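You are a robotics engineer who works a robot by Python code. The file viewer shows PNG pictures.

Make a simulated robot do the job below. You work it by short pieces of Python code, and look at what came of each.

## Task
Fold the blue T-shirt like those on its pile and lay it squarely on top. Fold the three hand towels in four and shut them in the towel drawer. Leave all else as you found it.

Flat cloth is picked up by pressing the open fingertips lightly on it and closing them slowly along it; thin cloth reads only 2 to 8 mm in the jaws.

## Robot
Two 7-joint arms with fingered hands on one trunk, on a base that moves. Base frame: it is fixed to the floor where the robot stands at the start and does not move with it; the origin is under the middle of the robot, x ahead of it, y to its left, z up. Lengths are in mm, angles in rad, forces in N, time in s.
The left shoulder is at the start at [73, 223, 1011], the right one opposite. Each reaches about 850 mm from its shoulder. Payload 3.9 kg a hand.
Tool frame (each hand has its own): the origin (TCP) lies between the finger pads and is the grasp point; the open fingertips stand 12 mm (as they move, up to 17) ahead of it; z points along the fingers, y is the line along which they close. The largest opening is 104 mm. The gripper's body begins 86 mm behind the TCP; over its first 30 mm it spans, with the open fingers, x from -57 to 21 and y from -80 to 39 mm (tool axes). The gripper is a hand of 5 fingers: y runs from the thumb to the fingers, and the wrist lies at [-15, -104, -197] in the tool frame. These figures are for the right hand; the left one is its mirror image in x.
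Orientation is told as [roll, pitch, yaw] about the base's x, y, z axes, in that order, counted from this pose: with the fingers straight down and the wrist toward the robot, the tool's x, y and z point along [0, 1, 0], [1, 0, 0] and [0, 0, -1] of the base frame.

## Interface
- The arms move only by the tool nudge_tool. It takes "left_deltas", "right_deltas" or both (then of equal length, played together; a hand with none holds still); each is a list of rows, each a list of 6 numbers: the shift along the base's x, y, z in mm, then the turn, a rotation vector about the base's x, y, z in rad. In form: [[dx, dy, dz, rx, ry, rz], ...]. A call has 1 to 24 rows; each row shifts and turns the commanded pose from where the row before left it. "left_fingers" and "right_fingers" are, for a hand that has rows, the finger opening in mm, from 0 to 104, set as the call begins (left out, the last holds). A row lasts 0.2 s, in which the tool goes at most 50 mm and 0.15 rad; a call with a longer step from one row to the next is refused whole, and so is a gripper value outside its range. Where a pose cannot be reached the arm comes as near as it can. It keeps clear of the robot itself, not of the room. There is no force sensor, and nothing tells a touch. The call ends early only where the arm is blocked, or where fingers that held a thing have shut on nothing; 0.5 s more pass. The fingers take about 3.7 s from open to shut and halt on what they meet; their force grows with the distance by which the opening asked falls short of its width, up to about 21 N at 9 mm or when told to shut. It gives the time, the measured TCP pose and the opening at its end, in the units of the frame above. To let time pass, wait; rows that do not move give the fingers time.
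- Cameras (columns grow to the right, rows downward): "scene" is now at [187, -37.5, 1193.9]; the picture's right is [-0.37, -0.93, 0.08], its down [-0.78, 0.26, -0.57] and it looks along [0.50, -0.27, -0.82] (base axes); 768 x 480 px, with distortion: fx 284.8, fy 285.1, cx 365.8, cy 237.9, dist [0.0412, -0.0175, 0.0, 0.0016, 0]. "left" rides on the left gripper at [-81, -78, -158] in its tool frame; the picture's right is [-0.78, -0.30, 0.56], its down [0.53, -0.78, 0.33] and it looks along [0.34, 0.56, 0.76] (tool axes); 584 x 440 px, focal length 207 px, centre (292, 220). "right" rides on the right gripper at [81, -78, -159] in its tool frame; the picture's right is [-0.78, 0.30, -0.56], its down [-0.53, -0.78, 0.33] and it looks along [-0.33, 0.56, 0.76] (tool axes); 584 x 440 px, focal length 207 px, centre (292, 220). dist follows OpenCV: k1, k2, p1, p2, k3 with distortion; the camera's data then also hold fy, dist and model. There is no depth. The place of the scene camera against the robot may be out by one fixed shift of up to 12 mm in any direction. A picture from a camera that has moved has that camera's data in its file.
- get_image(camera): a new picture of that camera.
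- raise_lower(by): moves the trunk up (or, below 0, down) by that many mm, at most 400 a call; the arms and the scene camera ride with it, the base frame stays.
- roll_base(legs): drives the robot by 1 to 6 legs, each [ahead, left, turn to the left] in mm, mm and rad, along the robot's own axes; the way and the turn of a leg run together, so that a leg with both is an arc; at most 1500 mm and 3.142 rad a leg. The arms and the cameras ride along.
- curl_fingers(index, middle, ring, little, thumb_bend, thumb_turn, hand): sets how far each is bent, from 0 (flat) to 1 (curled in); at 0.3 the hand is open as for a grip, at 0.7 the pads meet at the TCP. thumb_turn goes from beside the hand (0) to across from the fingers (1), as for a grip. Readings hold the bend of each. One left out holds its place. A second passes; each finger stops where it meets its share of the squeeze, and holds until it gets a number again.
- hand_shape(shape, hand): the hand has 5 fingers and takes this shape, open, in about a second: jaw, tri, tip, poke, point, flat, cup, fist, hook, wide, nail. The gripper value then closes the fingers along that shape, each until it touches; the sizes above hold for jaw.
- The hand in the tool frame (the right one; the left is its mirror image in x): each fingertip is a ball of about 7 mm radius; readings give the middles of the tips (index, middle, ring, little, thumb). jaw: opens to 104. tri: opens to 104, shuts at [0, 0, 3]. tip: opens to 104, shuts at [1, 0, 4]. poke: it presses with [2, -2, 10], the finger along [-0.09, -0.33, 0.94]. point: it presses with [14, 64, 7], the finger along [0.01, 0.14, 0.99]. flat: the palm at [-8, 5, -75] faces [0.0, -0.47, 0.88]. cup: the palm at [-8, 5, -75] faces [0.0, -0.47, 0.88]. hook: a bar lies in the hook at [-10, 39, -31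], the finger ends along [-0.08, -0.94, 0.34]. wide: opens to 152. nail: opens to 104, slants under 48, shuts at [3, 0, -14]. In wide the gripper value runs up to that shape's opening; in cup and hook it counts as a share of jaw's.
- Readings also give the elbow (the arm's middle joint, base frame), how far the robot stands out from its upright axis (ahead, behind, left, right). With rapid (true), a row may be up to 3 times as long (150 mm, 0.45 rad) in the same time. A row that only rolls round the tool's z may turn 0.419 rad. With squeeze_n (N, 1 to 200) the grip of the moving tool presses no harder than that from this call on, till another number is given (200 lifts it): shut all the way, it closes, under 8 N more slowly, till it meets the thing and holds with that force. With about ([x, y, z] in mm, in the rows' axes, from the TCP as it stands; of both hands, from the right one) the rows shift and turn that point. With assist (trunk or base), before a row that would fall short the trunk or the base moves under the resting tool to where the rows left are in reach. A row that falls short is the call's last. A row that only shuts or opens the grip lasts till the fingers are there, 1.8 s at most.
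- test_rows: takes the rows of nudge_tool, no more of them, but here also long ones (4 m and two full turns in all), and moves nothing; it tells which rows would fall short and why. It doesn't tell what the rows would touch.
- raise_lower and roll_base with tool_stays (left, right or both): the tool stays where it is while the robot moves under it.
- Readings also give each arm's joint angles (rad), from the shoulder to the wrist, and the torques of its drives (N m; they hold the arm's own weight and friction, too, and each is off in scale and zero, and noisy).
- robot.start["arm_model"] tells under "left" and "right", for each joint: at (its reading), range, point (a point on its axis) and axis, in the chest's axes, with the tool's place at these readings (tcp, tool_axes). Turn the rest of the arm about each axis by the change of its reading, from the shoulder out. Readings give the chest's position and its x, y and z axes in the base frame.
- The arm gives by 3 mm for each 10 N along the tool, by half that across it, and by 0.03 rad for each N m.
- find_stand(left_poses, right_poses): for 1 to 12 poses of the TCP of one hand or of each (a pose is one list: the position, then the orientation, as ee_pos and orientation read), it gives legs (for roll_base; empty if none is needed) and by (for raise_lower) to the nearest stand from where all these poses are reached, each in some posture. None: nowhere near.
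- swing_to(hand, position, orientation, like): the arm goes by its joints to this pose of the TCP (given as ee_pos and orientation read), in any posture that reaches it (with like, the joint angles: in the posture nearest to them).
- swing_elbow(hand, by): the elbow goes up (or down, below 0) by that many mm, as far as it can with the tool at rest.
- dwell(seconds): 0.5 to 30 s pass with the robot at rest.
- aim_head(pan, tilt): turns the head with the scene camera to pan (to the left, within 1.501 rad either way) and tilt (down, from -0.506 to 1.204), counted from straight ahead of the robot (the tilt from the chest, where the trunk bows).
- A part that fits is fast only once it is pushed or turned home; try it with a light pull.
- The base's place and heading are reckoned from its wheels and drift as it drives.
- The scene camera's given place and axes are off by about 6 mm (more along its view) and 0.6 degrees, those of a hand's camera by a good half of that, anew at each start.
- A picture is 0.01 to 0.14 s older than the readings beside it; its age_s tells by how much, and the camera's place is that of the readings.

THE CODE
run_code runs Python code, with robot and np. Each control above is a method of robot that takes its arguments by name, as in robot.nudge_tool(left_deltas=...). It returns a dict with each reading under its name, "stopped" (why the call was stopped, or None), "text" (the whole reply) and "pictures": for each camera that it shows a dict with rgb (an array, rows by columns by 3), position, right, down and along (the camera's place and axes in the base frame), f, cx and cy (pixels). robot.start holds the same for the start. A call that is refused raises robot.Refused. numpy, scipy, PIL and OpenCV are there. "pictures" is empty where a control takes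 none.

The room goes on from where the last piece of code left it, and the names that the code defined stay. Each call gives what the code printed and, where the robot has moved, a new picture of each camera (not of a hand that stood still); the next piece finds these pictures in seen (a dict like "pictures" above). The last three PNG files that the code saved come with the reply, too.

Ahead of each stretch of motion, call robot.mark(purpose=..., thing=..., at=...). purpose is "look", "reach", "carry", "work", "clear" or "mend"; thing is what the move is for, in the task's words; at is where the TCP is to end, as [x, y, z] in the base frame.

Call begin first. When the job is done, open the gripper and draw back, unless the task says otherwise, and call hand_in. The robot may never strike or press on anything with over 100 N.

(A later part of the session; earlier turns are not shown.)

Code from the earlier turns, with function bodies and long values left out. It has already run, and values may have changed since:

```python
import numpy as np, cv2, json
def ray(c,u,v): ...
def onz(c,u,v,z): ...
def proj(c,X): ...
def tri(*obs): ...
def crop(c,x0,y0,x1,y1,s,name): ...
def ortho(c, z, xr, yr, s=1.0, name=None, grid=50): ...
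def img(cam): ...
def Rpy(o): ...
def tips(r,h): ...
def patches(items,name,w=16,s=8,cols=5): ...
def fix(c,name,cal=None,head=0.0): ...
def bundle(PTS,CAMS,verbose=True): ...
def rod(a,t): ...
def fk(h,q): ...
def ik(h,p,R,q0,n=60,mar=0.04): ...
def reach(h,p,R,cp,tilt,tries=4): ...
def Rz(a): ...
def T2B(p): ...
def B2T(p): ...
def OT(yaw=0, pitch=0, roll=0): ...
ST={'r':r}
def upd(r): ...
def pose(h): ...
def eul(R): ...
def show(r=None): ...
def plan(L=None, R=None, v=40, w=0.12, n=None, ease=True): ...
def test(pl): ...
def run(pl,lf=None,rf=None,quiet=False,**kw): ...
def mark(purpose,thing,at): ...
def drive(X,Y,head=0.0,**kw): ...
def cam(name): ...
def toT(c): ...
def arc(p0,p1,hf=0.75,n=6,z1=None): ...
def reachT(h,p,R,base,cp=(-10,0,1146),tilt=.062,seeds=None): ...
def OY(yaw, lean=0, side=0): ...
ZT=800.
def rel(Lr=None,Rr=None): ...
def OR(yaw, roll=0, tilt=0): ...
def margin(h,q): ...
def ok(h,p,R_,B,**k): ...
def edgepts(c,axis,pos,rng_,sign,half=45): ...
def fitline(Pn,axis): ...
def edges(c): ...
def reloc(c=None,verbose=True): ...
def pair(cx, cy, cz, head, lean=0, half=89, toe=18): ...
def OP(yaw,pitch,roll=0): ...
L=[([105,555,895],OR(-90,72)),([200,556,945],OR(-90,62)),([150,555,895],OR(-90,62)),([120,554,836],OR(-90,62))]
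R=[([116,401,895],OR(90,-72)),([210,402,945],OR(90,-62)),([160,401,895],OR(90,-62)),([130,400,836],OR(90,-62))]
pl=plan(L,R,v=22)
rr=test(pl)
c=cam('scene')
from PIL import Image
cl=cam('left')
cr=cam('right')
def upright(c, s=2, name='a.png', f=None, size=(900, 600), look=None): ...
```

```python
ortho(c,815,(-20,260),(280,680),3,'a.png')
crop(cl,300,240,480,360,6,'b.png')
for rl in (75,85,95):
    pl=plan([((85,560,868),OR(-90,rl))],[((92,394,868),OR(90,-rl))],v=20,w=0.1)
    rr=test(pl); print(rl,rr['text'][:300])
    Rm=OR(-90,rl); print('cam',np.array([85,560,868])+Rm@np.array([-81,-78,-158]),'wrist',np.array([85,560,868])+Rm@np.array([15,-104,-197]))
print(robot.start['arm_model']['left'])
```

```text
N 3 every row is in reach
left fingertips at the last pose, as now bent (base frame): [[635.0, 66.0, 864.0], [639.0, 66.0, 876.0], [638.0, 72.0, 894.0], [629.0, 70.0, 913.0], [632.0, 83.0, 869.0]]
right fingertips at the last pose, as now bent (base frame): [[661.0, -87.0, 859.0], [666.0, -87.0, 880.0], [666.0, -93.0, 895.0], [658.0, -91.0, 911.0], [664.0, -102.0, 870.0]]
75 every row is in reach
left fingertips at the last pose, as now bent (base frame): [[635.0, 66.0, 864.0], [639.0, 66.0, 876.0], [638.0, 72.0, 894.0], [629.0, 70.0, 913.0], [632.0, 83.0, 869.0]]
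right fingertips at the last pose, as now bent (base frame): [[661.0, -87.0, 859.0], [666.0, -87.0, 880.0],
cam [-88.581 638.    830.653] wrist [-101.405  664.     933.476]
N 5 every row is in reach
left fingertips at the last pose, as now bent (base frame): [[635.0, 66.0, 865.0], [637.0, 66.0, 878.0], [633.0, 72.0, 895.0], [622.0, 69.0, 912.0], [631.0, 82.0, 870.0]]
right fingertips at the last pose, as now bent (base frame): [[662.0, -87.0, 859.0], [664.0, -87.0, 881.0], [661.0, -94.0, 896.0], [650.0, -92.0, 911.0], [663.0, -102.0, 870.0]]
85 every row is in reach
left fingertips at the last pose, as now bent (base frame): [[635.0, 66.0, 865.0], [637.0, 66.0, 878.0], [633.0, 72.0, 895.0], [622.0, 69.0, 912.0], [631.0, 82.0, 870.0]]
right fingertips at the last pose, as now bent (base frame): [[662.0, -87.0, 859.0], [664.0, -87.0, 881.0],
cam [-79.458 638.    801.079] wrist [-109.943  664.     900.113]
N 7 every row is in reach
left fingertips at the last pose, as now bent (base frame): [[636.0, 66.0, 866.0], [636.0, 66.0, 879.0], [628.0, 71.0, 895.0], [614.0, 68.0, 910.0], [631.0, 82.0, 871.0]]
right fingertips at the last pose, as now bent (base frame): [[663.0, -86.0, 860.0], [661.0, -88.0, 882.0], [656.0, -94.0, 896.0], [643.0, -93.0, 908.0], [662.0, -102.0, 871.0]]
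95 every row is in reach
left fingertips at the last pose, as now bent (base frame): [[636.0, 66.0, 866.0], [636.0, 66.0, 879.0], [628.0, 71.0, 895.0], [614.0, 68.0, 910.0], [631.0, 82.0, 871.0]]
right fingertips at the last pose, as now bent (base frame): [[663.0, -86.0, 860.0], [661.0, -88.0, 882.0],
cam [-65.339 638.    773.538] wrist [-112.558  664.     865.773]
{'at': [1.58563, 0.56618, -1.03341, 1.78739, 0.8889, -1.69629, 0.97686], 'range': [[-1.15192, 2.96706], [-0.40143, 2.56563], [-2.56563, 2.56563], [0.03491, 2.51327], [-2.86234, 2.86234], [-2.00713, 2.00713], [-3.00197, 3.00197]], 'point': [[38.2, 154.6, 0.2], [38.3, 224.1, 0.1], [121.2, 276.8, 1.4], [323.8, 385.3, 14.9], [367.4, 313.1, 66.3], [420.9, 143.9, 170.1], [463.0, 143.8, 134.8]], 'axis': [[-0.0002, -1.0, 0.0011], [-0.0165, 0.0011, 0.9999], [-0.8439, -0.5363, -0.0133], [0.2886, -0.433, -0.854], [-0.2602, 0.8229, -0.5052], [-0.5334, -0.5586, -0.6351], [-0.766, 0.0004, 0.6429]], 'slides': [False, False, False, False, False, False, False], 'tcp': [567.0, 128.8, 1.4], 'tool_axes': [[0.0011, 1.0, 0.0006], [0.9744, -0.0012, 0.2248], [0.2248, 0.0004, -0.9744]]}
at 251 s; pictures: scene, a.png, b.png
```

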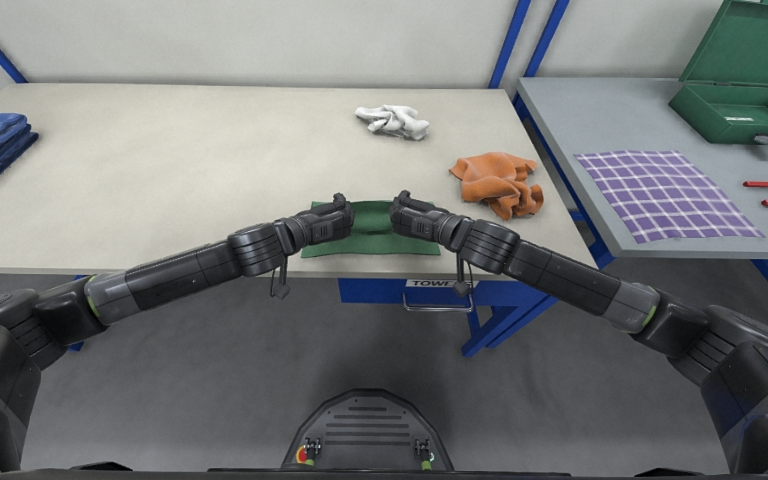

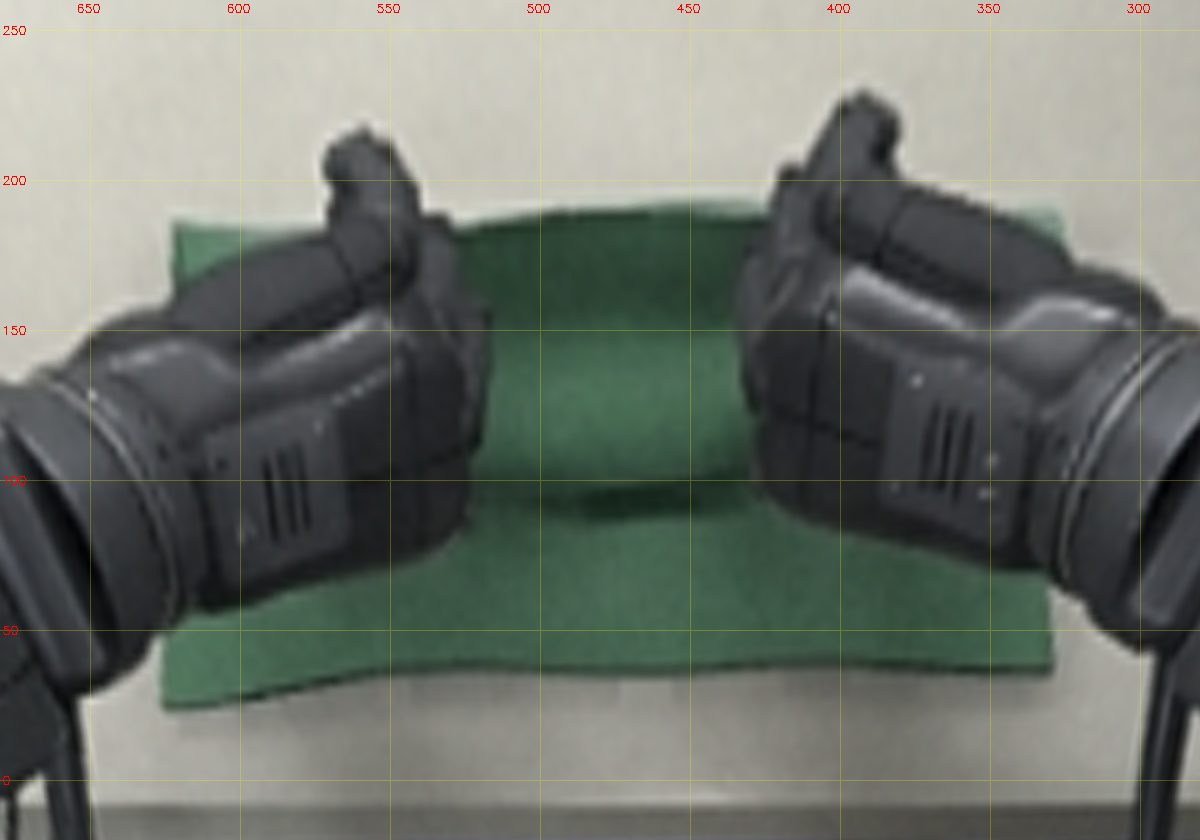

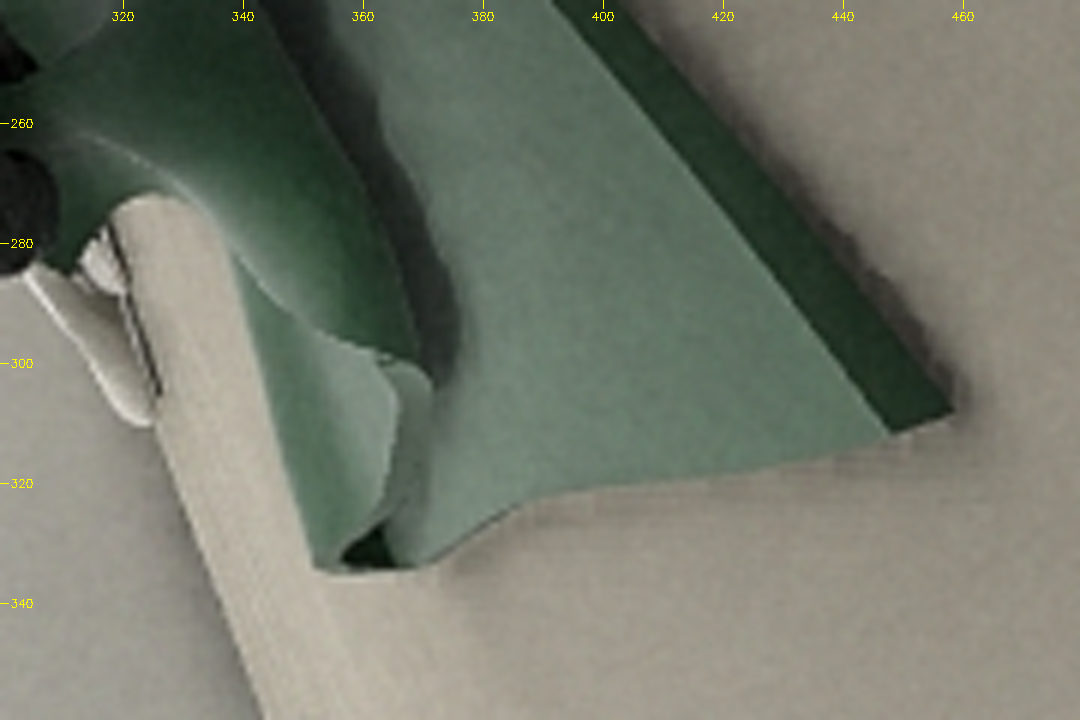

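```python
mark('work','green hand towel',(86,562,864))
pl=plan([((104,558,861),OR(-90,80)),((86,562,864),OR(-90,96))],[((112,396,861),OR(90,-80)),((94,392,864),OR(90,-96))],v=20,w=0.09)
rr=test(pl); assert 'every row' in rr['text']
run(pl)
cl=cam('left');cr=cam('right');c=cam('scene')
crop(c,270,160,470,290,6,'a.png')
upright(cl,look=(90,520,840),f=600,name='b.png',size=(1100,600));
```

```text
N 8 every row is in reach
left fingertips at the last pose, as now bent (base frame): [[636.0, 68.0, 862.0], [636.0, 68.0, 875.0], [629.0, 73.0, 891.0], [614.0, 70.0, 906.0], [632.0, 84.0, 867.0]]
right fingertips at the last pose, as now bent (base frame): [[666.0, -88.0, 856.0], [664.0, -89.0, 878.0], [658.0, -96.0, 891.0], [644.0, -95.0, 904.0], [665.0, -103.0, 867.0]]
t 253.3 stopped None
left [ 84.  559.2 864.3] [ 1.67 -0.   -1.58] w 0.0 q [0.033, 0.496, -0.564, 1.97, -0.895, -0.01, -0.337] el [-356.  845.  852.] tq [3.81, 4.73, 7.75, 4.38, -0.13, -1.84, -0.32]
right [ 90.9 394.8 862.9] [-1.67  0.    1.58] w 0.0 q [0.049, 0.494, -0.564, 1.955, -0.675, -0.012, -0.548] el [-348.  107.  852.] tq [5.97, 4.12, 7.35, 5.3, -0.08, -1.23, -0.05]
base [-392.  475.    0.] 0.002 chest [-403.  476. 1147.] tilt 0.061 [-262.0, 129.0]
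at 254 s; pictures: scene, right, left, a.png, b.png
```

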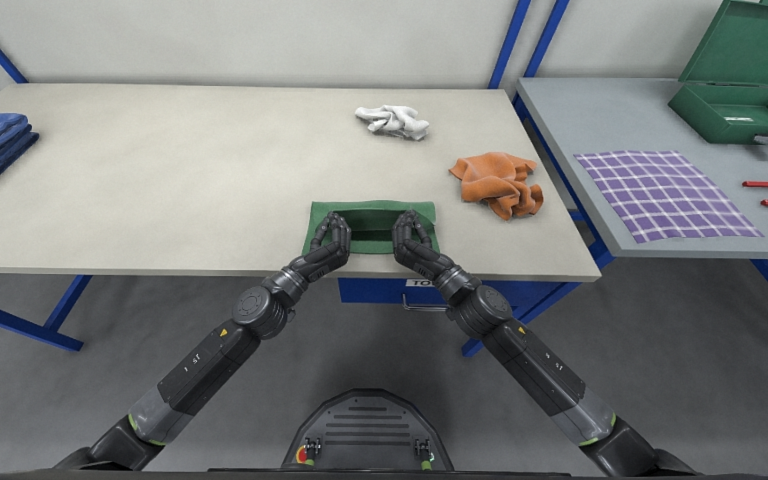

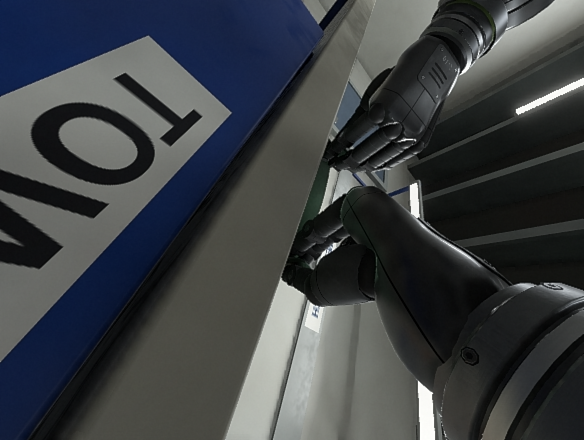

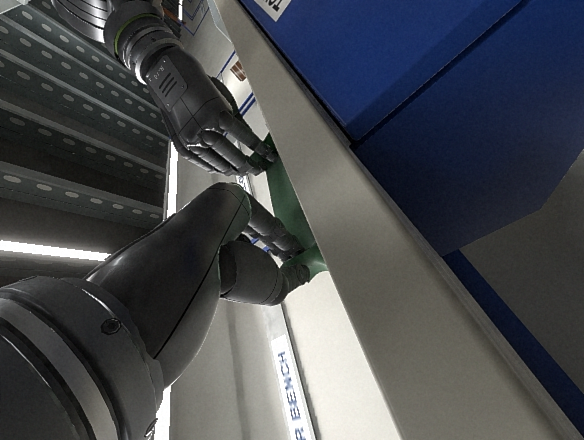

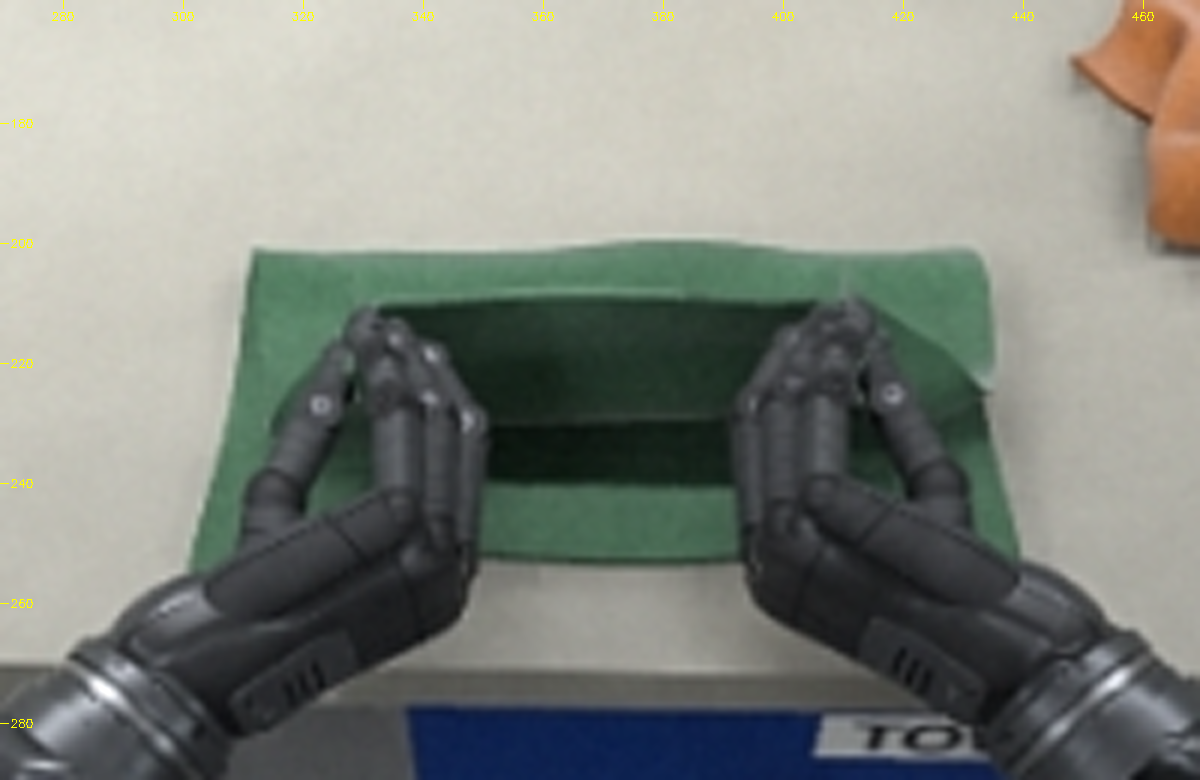

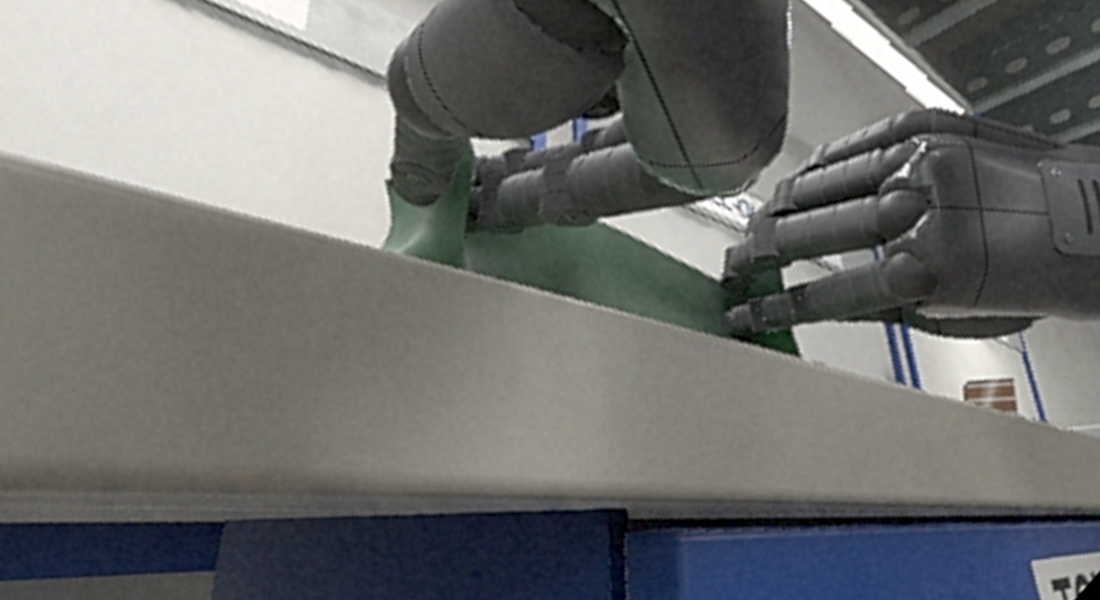

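```python
mark('work','green hand towel',(62,562,852))
pl=plan([((62,562,852),OR(-90,96))],[((70,392,852),OR(90,-96))],v=12,w=0.09)
rr=test(pl); assert 'every row' in rr['text']
run(pl,quiet=True)
mark('clear','green hand towel',(-10,575,850))
pl=plan([((50,564,849),OR(-90,96)),((-10,575,850),OR(-90,92))],[((58,390,849),OR(90,-96)),((-5,380,850),OR(90,-92))],v=12,w=0.09)
rr=test(pl); assert 'every row' in rr['text']
run(pl,lf=30,rf=30)
c=cam('scene')
crop(c,270,160,470,290,6,'a.png')
```

```text
N 3 every row is in reach
left fingertips at the last pose, as now bent (base frame): [[614.0, 67.0, 849.0], [614.0, 67.0, 862.0], [606.0, 72.0, 879.0], [592.0, 69.0, 893.0], [610.0, 83.0, 853.0]]
right fingertips at the last pose, as now bent (base frame): [[645.0, -94.0, 845.0], [645.0, -93.0, 865.0], [637.0, -102.0, 881.0], [624.0, -100.0, 893.0], [644.0, -109.0, 855.0]]
N 8 every row is in reach
left fingertips at the last pose, as now bent (base frame): [[544.0, 69.0, 843.0], [544.0, 68.0, 860.0], [536.0, 76.0, 876.0], [523.0, 73.0, 892.0], [538.0, 85.0, 849.0]]
right fingertips at the last pose, as now bent (base frame): [[573.0, -117.0, 842.0], [575.0, -116.0, 862.0], [568.0, -125.0, 877.0], [555.0, -123.0, 891.0], [573.0, -132.0, 852.0]]
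t 258.7 stopped None
left [ -5.9 578.8 849.3] [ 1.61  0.   -1.56] w 27.8 q [-0.311, 0.513, -0.44, 2.168, -0.932, 0.019, -0.4] el [-453.  852.  869.] tq [1.25, 2.72, 2.1, 5.73, 0.19, 0.33, -0.08]
right [ -1.  376.1 849.6] [-1.61  0.    1.56] w 30.3 q [-0.293, 0.518, -0.454, 2.168, -0.723, -0.012, -0.606] el [-445.   98.  868.] tq [2.28, 1.91, 2.06, 7.03, 0.16, 0.57, 0.07]
base [-392.  475.    0.] 0.002 chest [-405.  476. 1147.] tilt 0.06 [-262.0, 129.0]
at 259 s; pictures: scene, right, left, a.png
```

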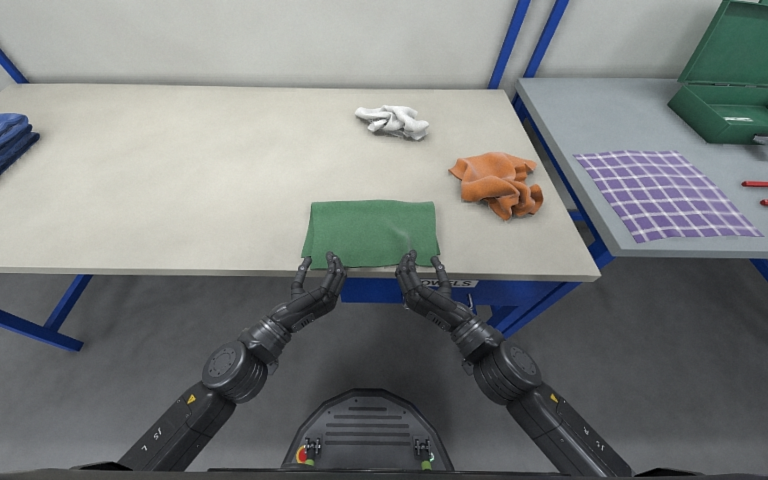

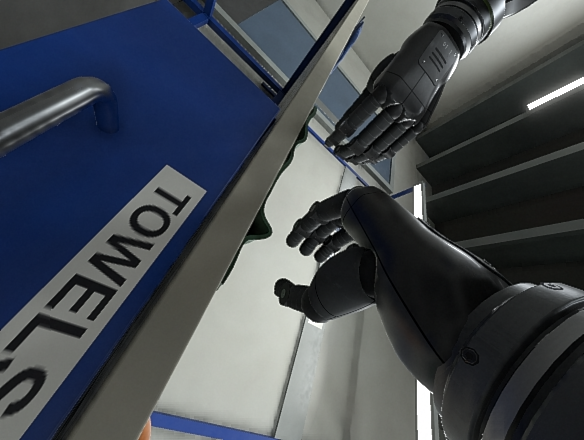

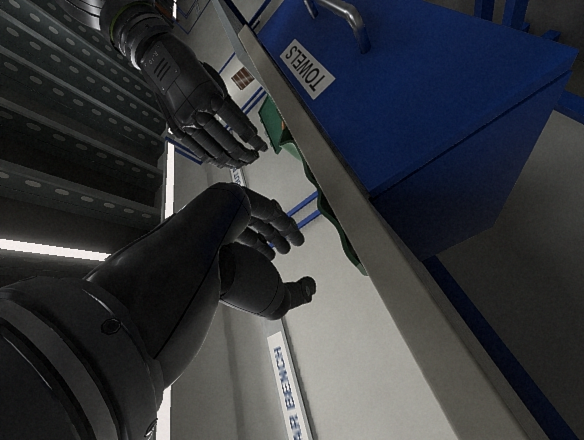

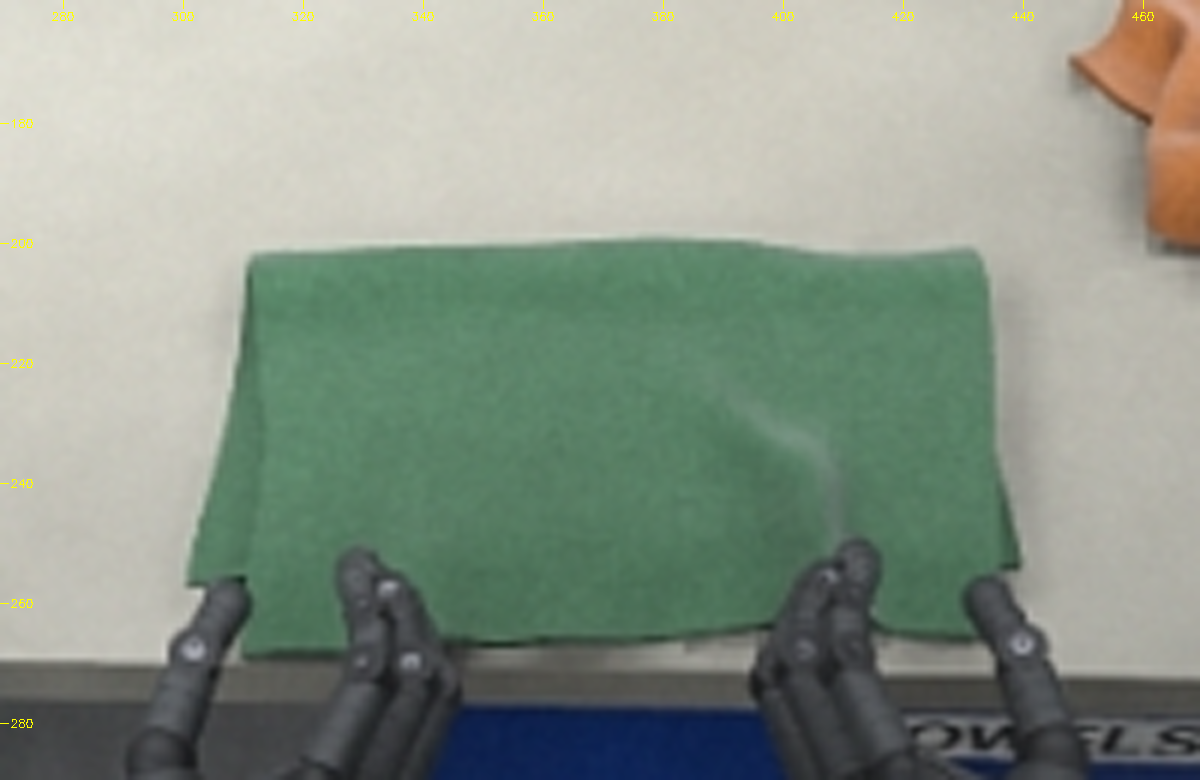

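```python
ortho(c,808,(-30,240),(280,680),3,'a.png')
cl=cam('left');cr=cam('right')
DR={'cl':cl,'cr':cr,'c':c}
def gam(c,g=0.6):
    e=dict(c); e['rgb']=(255*(c['rgb']/255.)**g).astype('u1'); return e
crop(gam(cl),240,0,584,280,3.5,'b.png')
crop(gam(cr),0,0,340,440,2.5,'c.png')
```

```text
at 259 s; pictures: a.png, b.png, c.png
```

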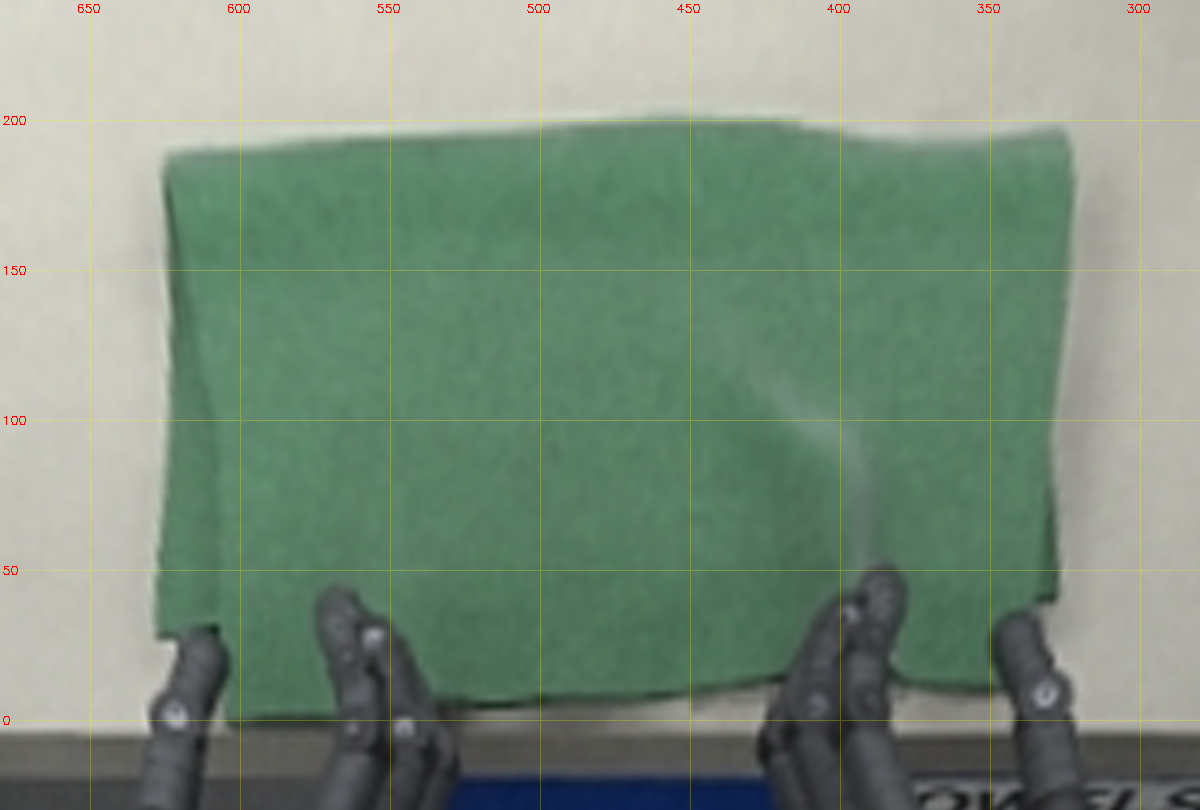

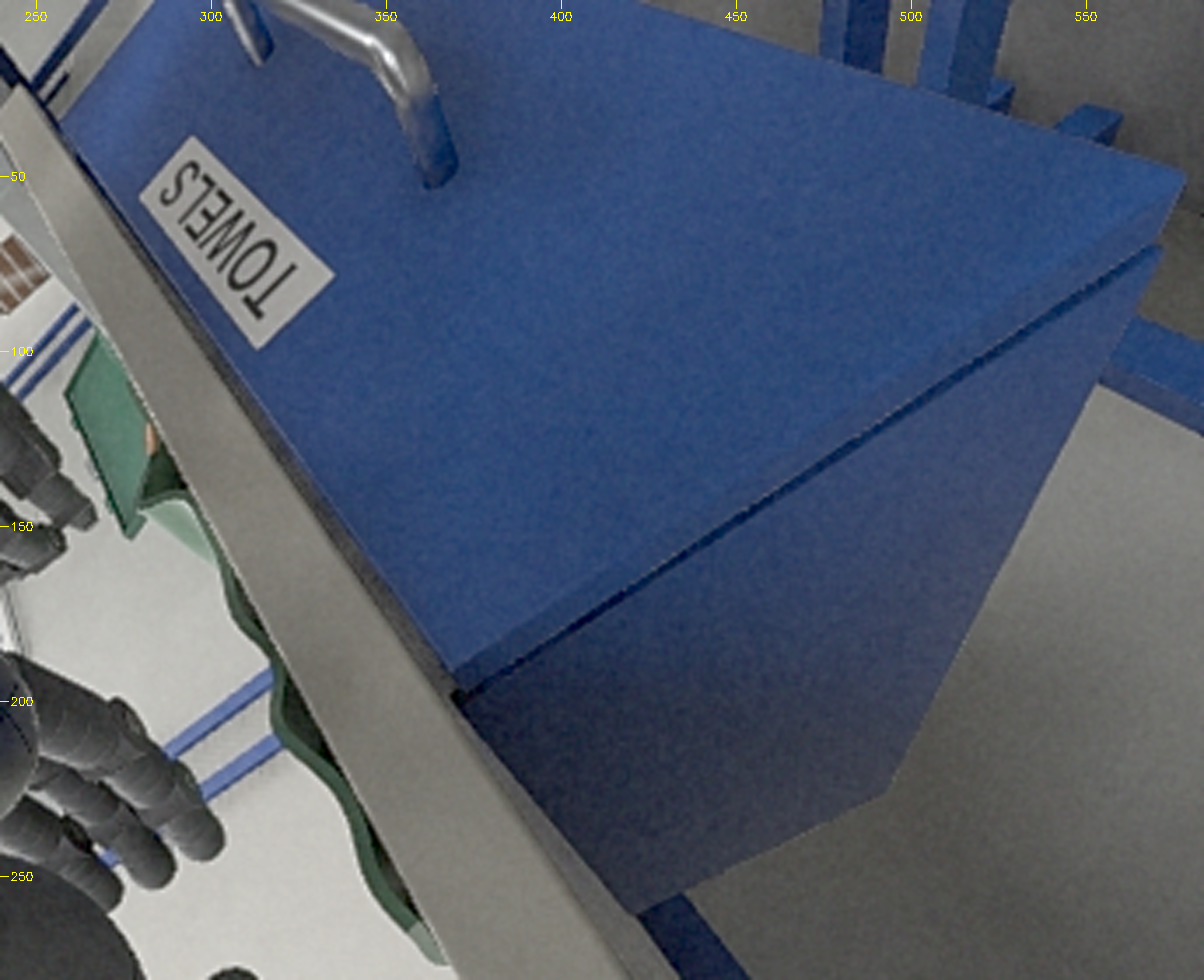

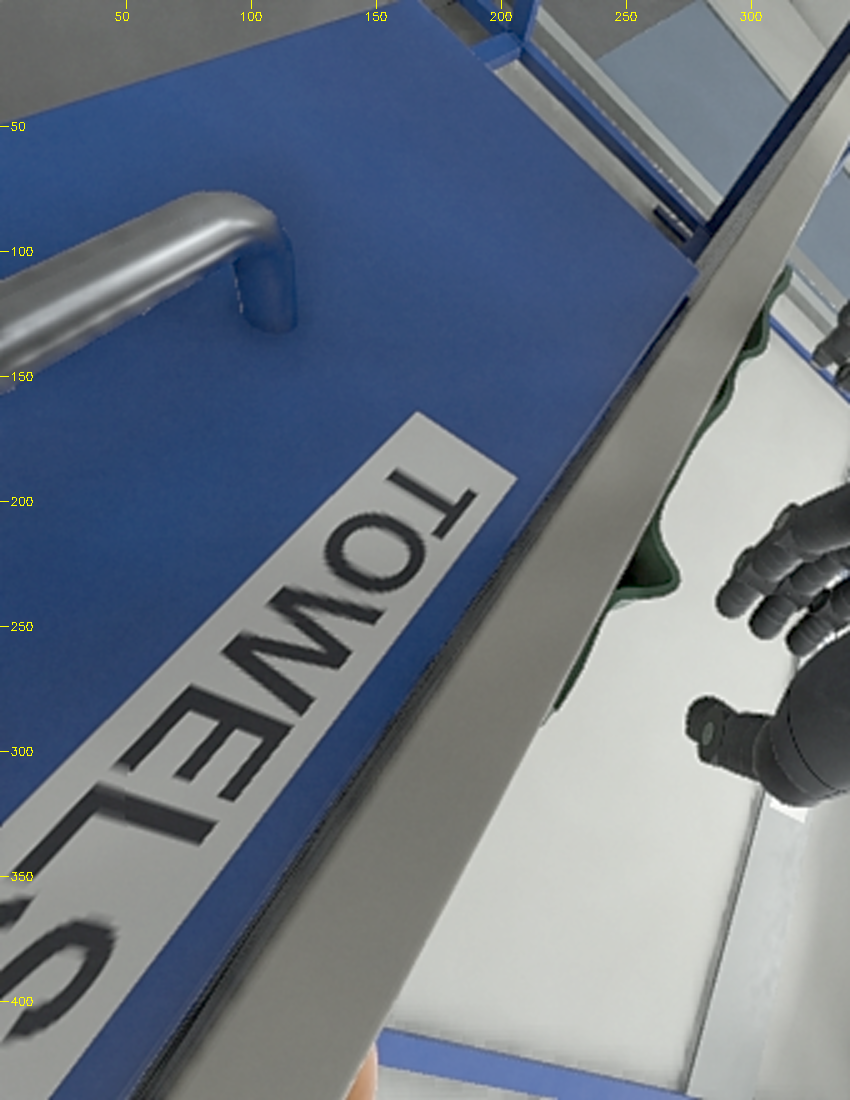

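```python
for nm,a,b in (('label TL',(313.5,99.5),(206.5,191)),('label BL',(335.5,78),(167,164)),('root L',(365,50),(107,128)),('front TL',(369,191),(279,107)),('front BL',(578.5,50),(166,0)),('bend',(348,14),(88,90))):
    print(nm,tri((cl,*a),(cr,*b)))
def onx(c,u,v,x):
    p=onz(c,u,v,c['position'][2]-100); dd=p-c['position']; return c['position']+dd*(x-c['position'][0])/dd[0]
def ony(c,u,v,y):
    p=onz(c,u,v,c['position'][2]-100); dd=p-c['position']; return c['position']+dd*(y-c['position'][1])/dd[1]
for nm,uv in (('root R',(314,16)),('label TR',(279.5,56.5)),('label BR',(295,39)),('front TR',(257,35))):
    print(nm,onx(cl,*uv,15))
print('case back bottom',ony(cl,494,226,530))
print('table edge',onx(cl,360,268,0),onx(cl,397,268,0))
```

```text
label TL (array([ 10.5, 393.8, 756.2]), [1.6, 1.6])
label BL (array([  9.8, 393.7, 722. ]), [1.6, 1.6])
root L (array([ 11. , 391.4, 680.5]), [2.0, 2.0])
front TL (array([ 10.8, 552. , 764.4]), [1.9, 1.9])
front BL (array([ 11.6, 550.2, 617.2]), [1.1, 1.1])
bend (array([-28.3, 382.9, 681.4]), [2.4, 2.4])
root R [ 15.    220.749 682.526]
label TR [ 15.    223.375 759.806]
label BR [ 15.    223.926 724.297]
front TR [ 15.     67.2   770.501]
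case back bottom [539.385 530.    581.891]
table edge [  0.    610.015 802.72 ] [  0.    621.455 779.852]
at 259 s; pictures: none, as the robot has not moved
```

```python
mark('mend','green hand towel',(13,562,813))
RL=OR(-90,20,3);RR_=OR(90,-20,3)
pl=plan([((2,570,862),OR(-90,55,2)),((13,562,838),RL),((13,562,826),RL)],[((10,377,862),OR(90,-55,2)),((24,377,840),RR_),((24,377,828),RR_)],v=30,w=0.12)
rr=test(pl); assert 'every row' in rr['text']
run(pl,lf=50,rf=50)
cl=cam('left');cr=cam('right');c=cam('scene')
print([B2T(t).round() for t in tips(ST['r'],'left')],[B2T(t).round() for t in tips(ST['r'],'right')])
ortho(cl,805,(-30,200),(450,680),4,'a.png',grid=25);ortho(cr,805,(-30,200),(280,510),4,'b.png',grid=25);
```

```text
N 13 every row is in reach
left fingertips at the last pose, as now bent (base frame): [[555.0, 41.0, 821.0], [571.0, 42.0, 827.0], [586.0, 43.0, 836.0], [596.0, 44.0, 854.0], [556.0, 84.0, 822.0]]
right fingertips at the last pose, as now bent (base frame): [[586.0, -98.0, 823.0], [602.0, -96.0, 829.0], [616.0, -94.0, 838.0], [626.0, -91.0, 855.0], [598.0, -142.0, 824.0]]
t 262.4 stopped None
left [ 13.2 561.4 826.3] [ 0.35 -0.05 -1.58] w 49.0 q [0.927, 0.871, -1.187, 2.086, 1.169, -0.864, -0.607] el [-189.  939. 1005.] tq [7.53, 3.85, 6.84, 2.76, 0.2, 0.7, -0.11]
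right [ 24.  377.  828.2] [-0.35 -0.05  1.59] w 48.8 q [0.857, 0.885, -1.077, 2.061, 1.222, -0.901, -0.7] el [-197.   11.  998.] tq [11.09, 3.83, 6.69, 3.71, 0.2, 0.77, 0.06]
base [-392.  475.    0.] 0.002 chest [-402.  476. 1147.] tilt 0.062 [-262.0, 129.0]
[array([  9., 529., 822.]), array([ 25., 529., 827.]), array([ 40., 529., 836.]), array([ 48., 528., 854.]), array([ 15., 594., 822.])] [array([ 19., 410., 824.]), array([ 35., 409., 830.]), array([ 49., 409., 839.]), array([ 59., 410., 856.]), array([ 25., 344., 823.])]
at 262 s; pictures: scene, right, left, a.png, b.png
```

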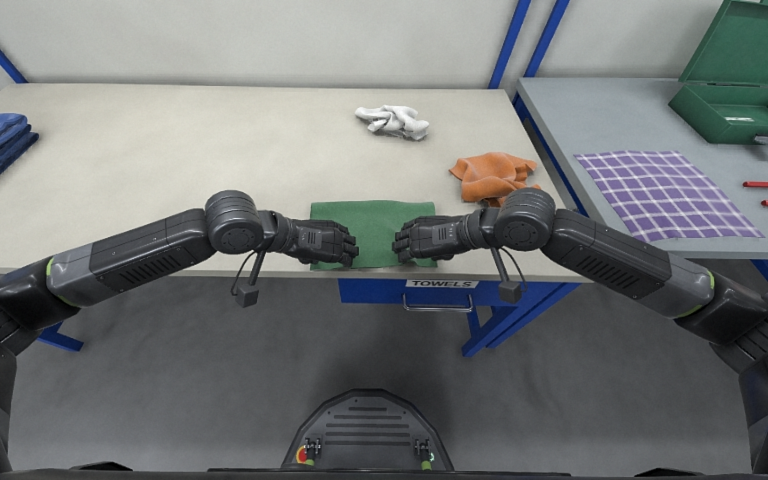

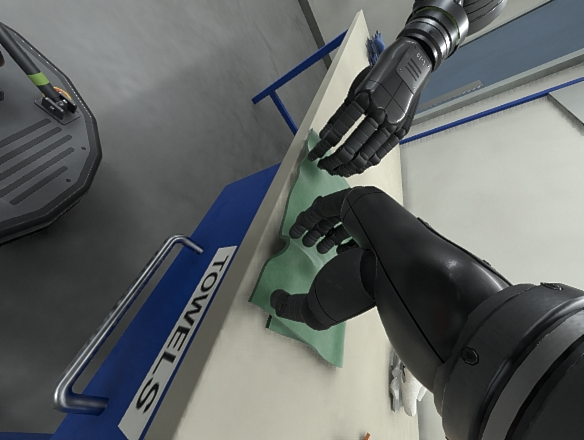

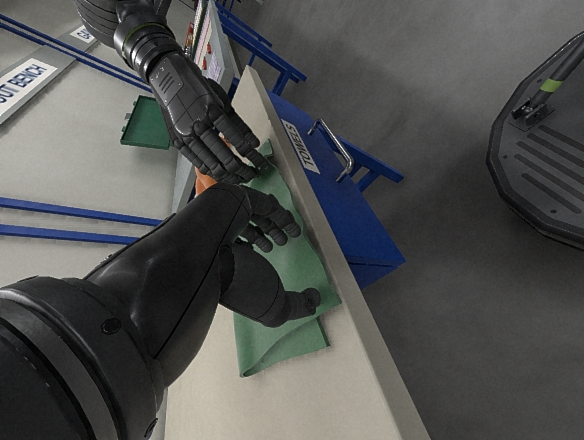

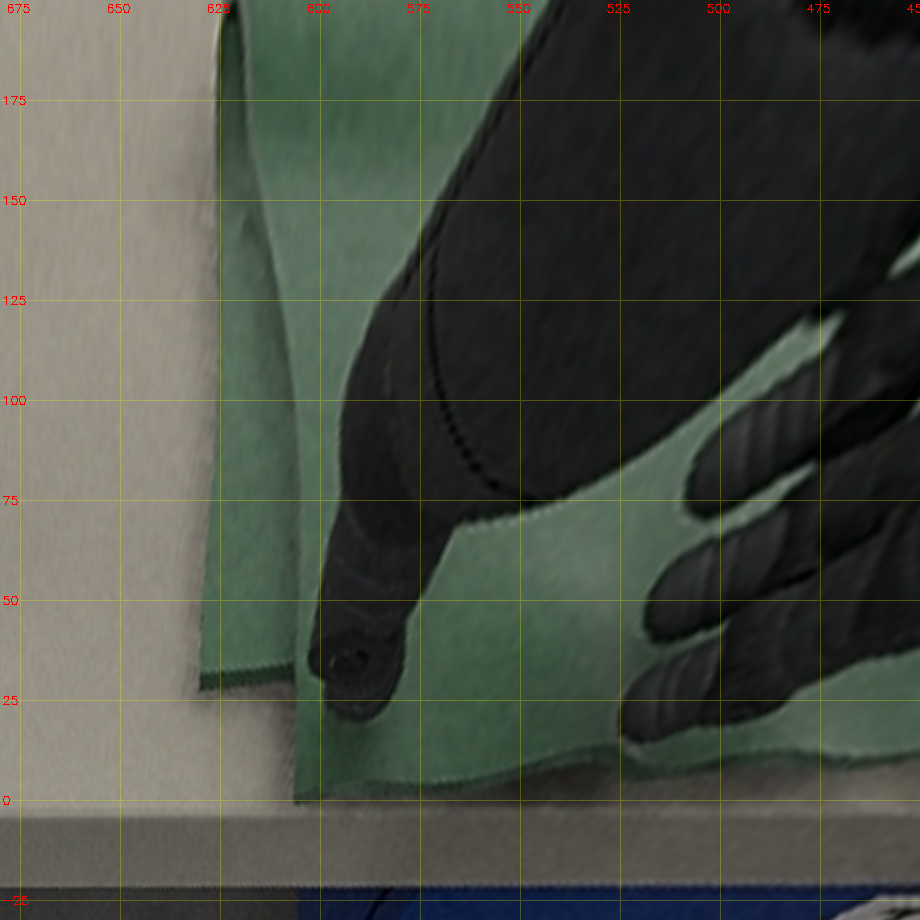

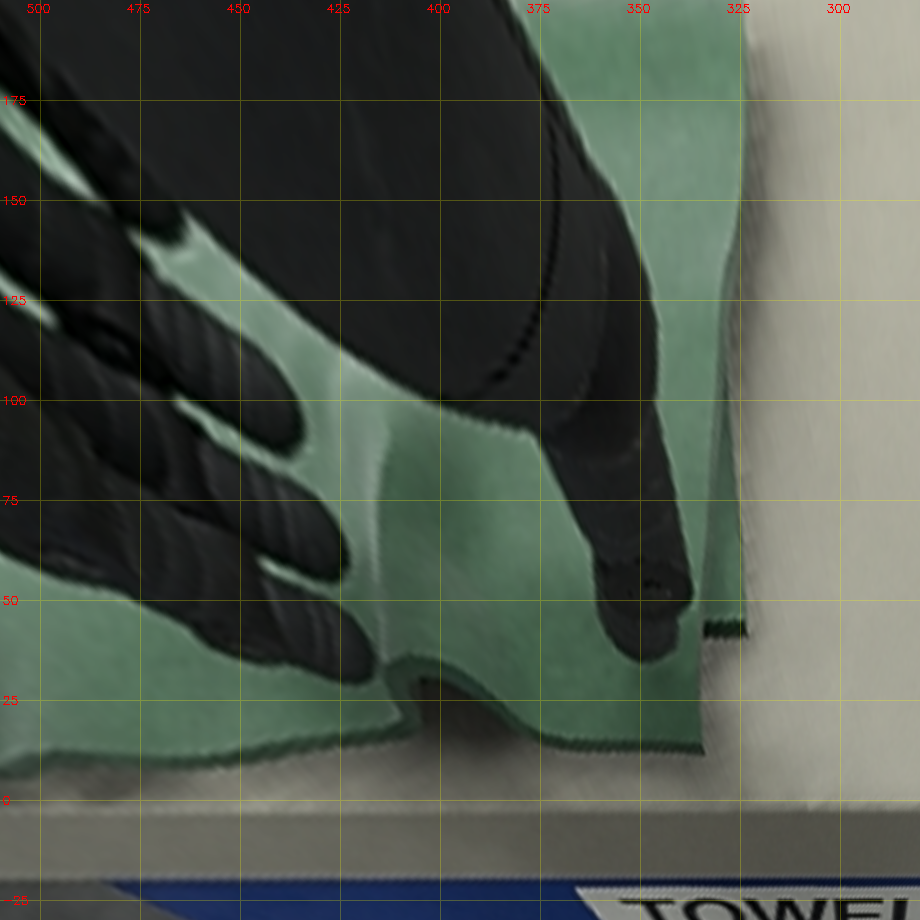

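```python
mark('mend','green hand towel',(17,562,813))
run(plan([((17,562,813.5),RL)],[((28,378,813.5),RR_)],v=8),quiet=True)
run(rel([[0,-1,0]]*10,[[0,1.1,0]]*10),lf=0,rf=0,quiet=True)
run(plan([((22,553,835),RL),((40,555,868),RL)],[((33,392,835),RR_),((50,396,868),RR_)],v=20))
cl=cam('left');cr=cam('right');c=cam('scene')
upright(cl,look=(50,540,830),f=700,name='a.png',size=(1100,600))
upright(cr,look=(60,420,830),f=700,name='b.png',size=(1100,600));
```

```text
t 267.6 stopped None
left [ 39.5 556.  865.2] [ 0.35 -0.05 -1.59] w 0.1 q [1.023, 0.826, -1.141, 2.035, 1.279, -0.944, -0.635] el [-168.  929. 1018.] tq [8.76, 3.19, 7.49, 2.25, -0.02, 0.39, -0.14]
right [ 50.8 395.1 865.8] [-0.35 -0.05  1.59] w 0.0 q [0.962, 0.799, -1.047, 2.004, 1.274, -0.998, -0.675] el [-166.   31. 1004.] tq [12.95, 3.15, 6.92, 2.65, -0.12, 0.59, -0.01]
base [-392.  475.    0.] 0.002 chest [-402.  476. 1147.] tilt 0.062 [-262.0, 129.0]
at 268 s; pictures: scene, right, left, a.png, b.png
```

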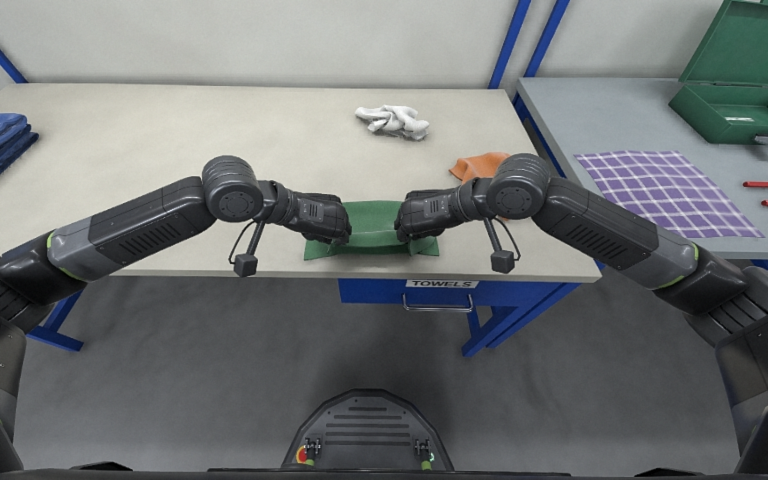

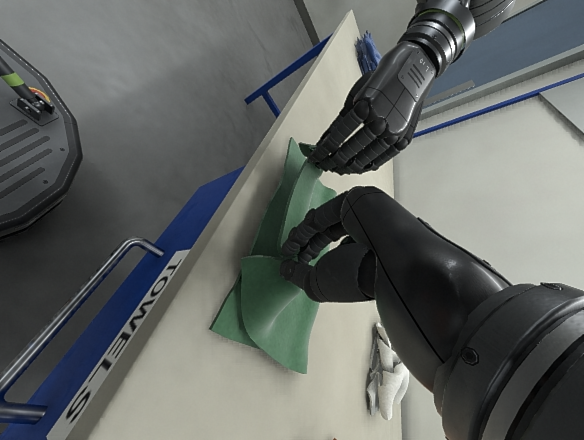

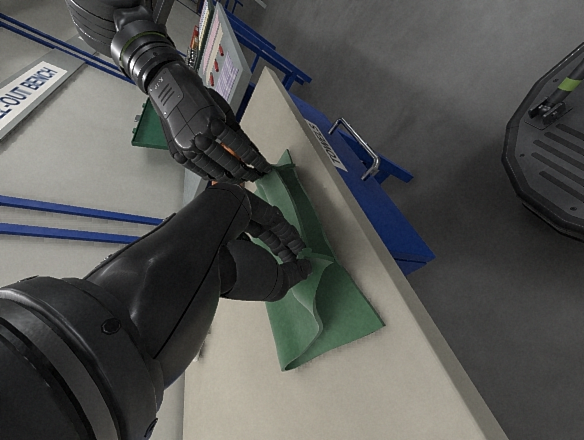

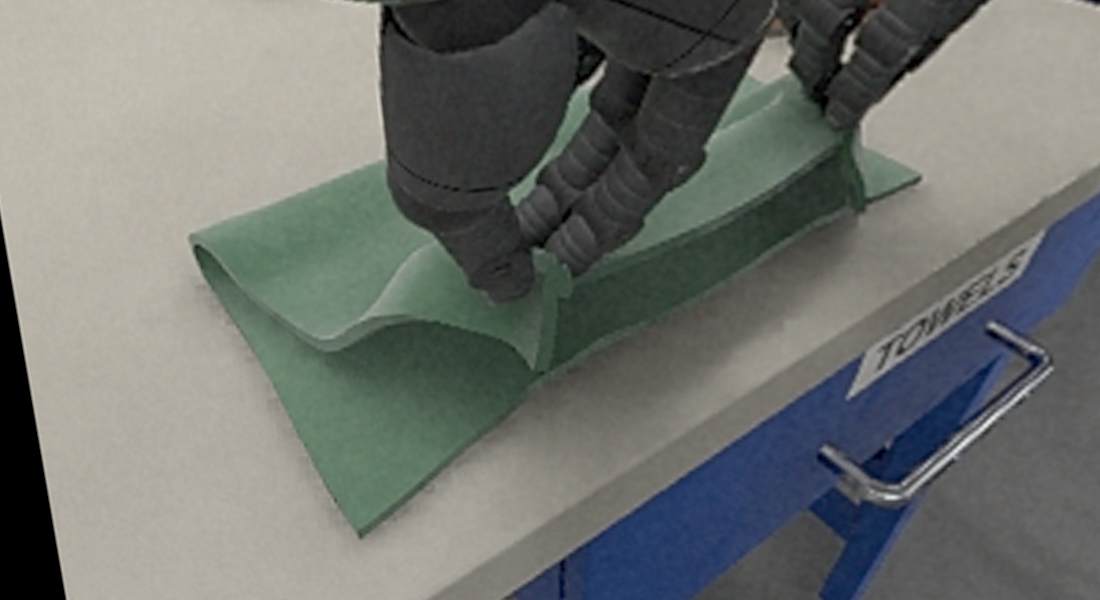

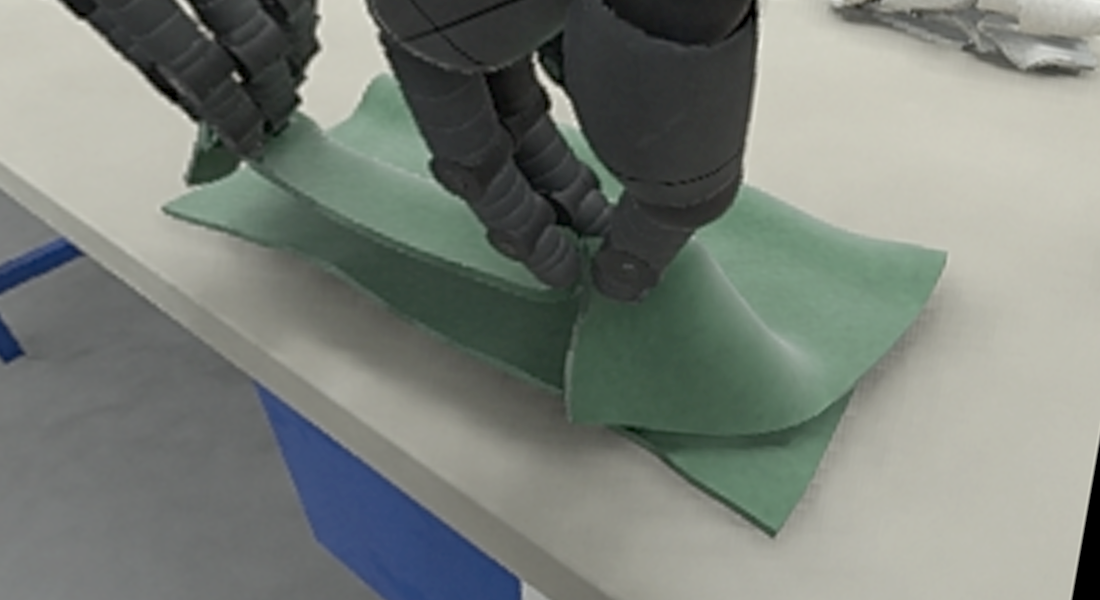

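```python
mark('mend','green hand towel',(205,556,938))
RL2=OR(-90,15,-8);RR2=OR(90,-15,-8)
pl=plan([((105,556,935),RL),((160,556,950),RL),((205,556,938),RL2)],[((114,398,935),RR_),((168,398,950),RR_),((213,398,938),RR2)],v=25)
rr=test(pl); assert 'every row' in rr['text']
run(pl)
cl=cam('left');cr=cam('right');c=cam('scene')
upright(cl,look=(170,540,850),f=600,name='a.png',size=(1100,700))
upright(cr,look=(170,420,850),f=600,name='b.png',size=(1100,700));
ortho(c,804,(-30,300),(280,680),2.5,'c.png');
```

```text
N 10 every row is in reach
left fingertips at the last pose, as now bent (base frame): [[746.0, 71.0, 932.0], [760.0, 78.0, 934.0], [774.0, 83.0, 944.0], [787.0, 82.0, 960.0], [745.0, 90.0, 935.0]]
right fingertips at the last pose, as now bent (base frame): [[771.0, -62.0, 930.0], [788.0, -66.0, 933.0], [804.0, -69.0, 945.0], [815.0, -64.0, 960.0], [777.0, -79.0, 935.0]]
t 270.1 stopped None
left [205.3 555.2 937.4] [ 0.26  0.14 -1.53] w 0.1 q [1.401, 0.426, -1.154, 1.267, 1.475, -1.281, -0.885] el [ -65.  819. 1083.] tq [13.51, 2.37, 7.04, 1.58, -0.15, -0.02, -0.15]
right [213.2 398.8 937. ] [-0.26  0.14  1.53] w 0.0 q [1.36, 0.403, -1.07, 1.239, 1.412, -1.323, -0.911] el [ -62.  142. 1071.] tq [19.35, 1.53, 6.3, 2.56, -0.09, 0.36, 0.03]
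base [-392.  475.    0.] 0.002 chest [-399.  476. 1147.] tilt 0.065 [-262.0, 129.0]
at 271 s; pictures: scene, right, left, a.png, b.png, c.png
```

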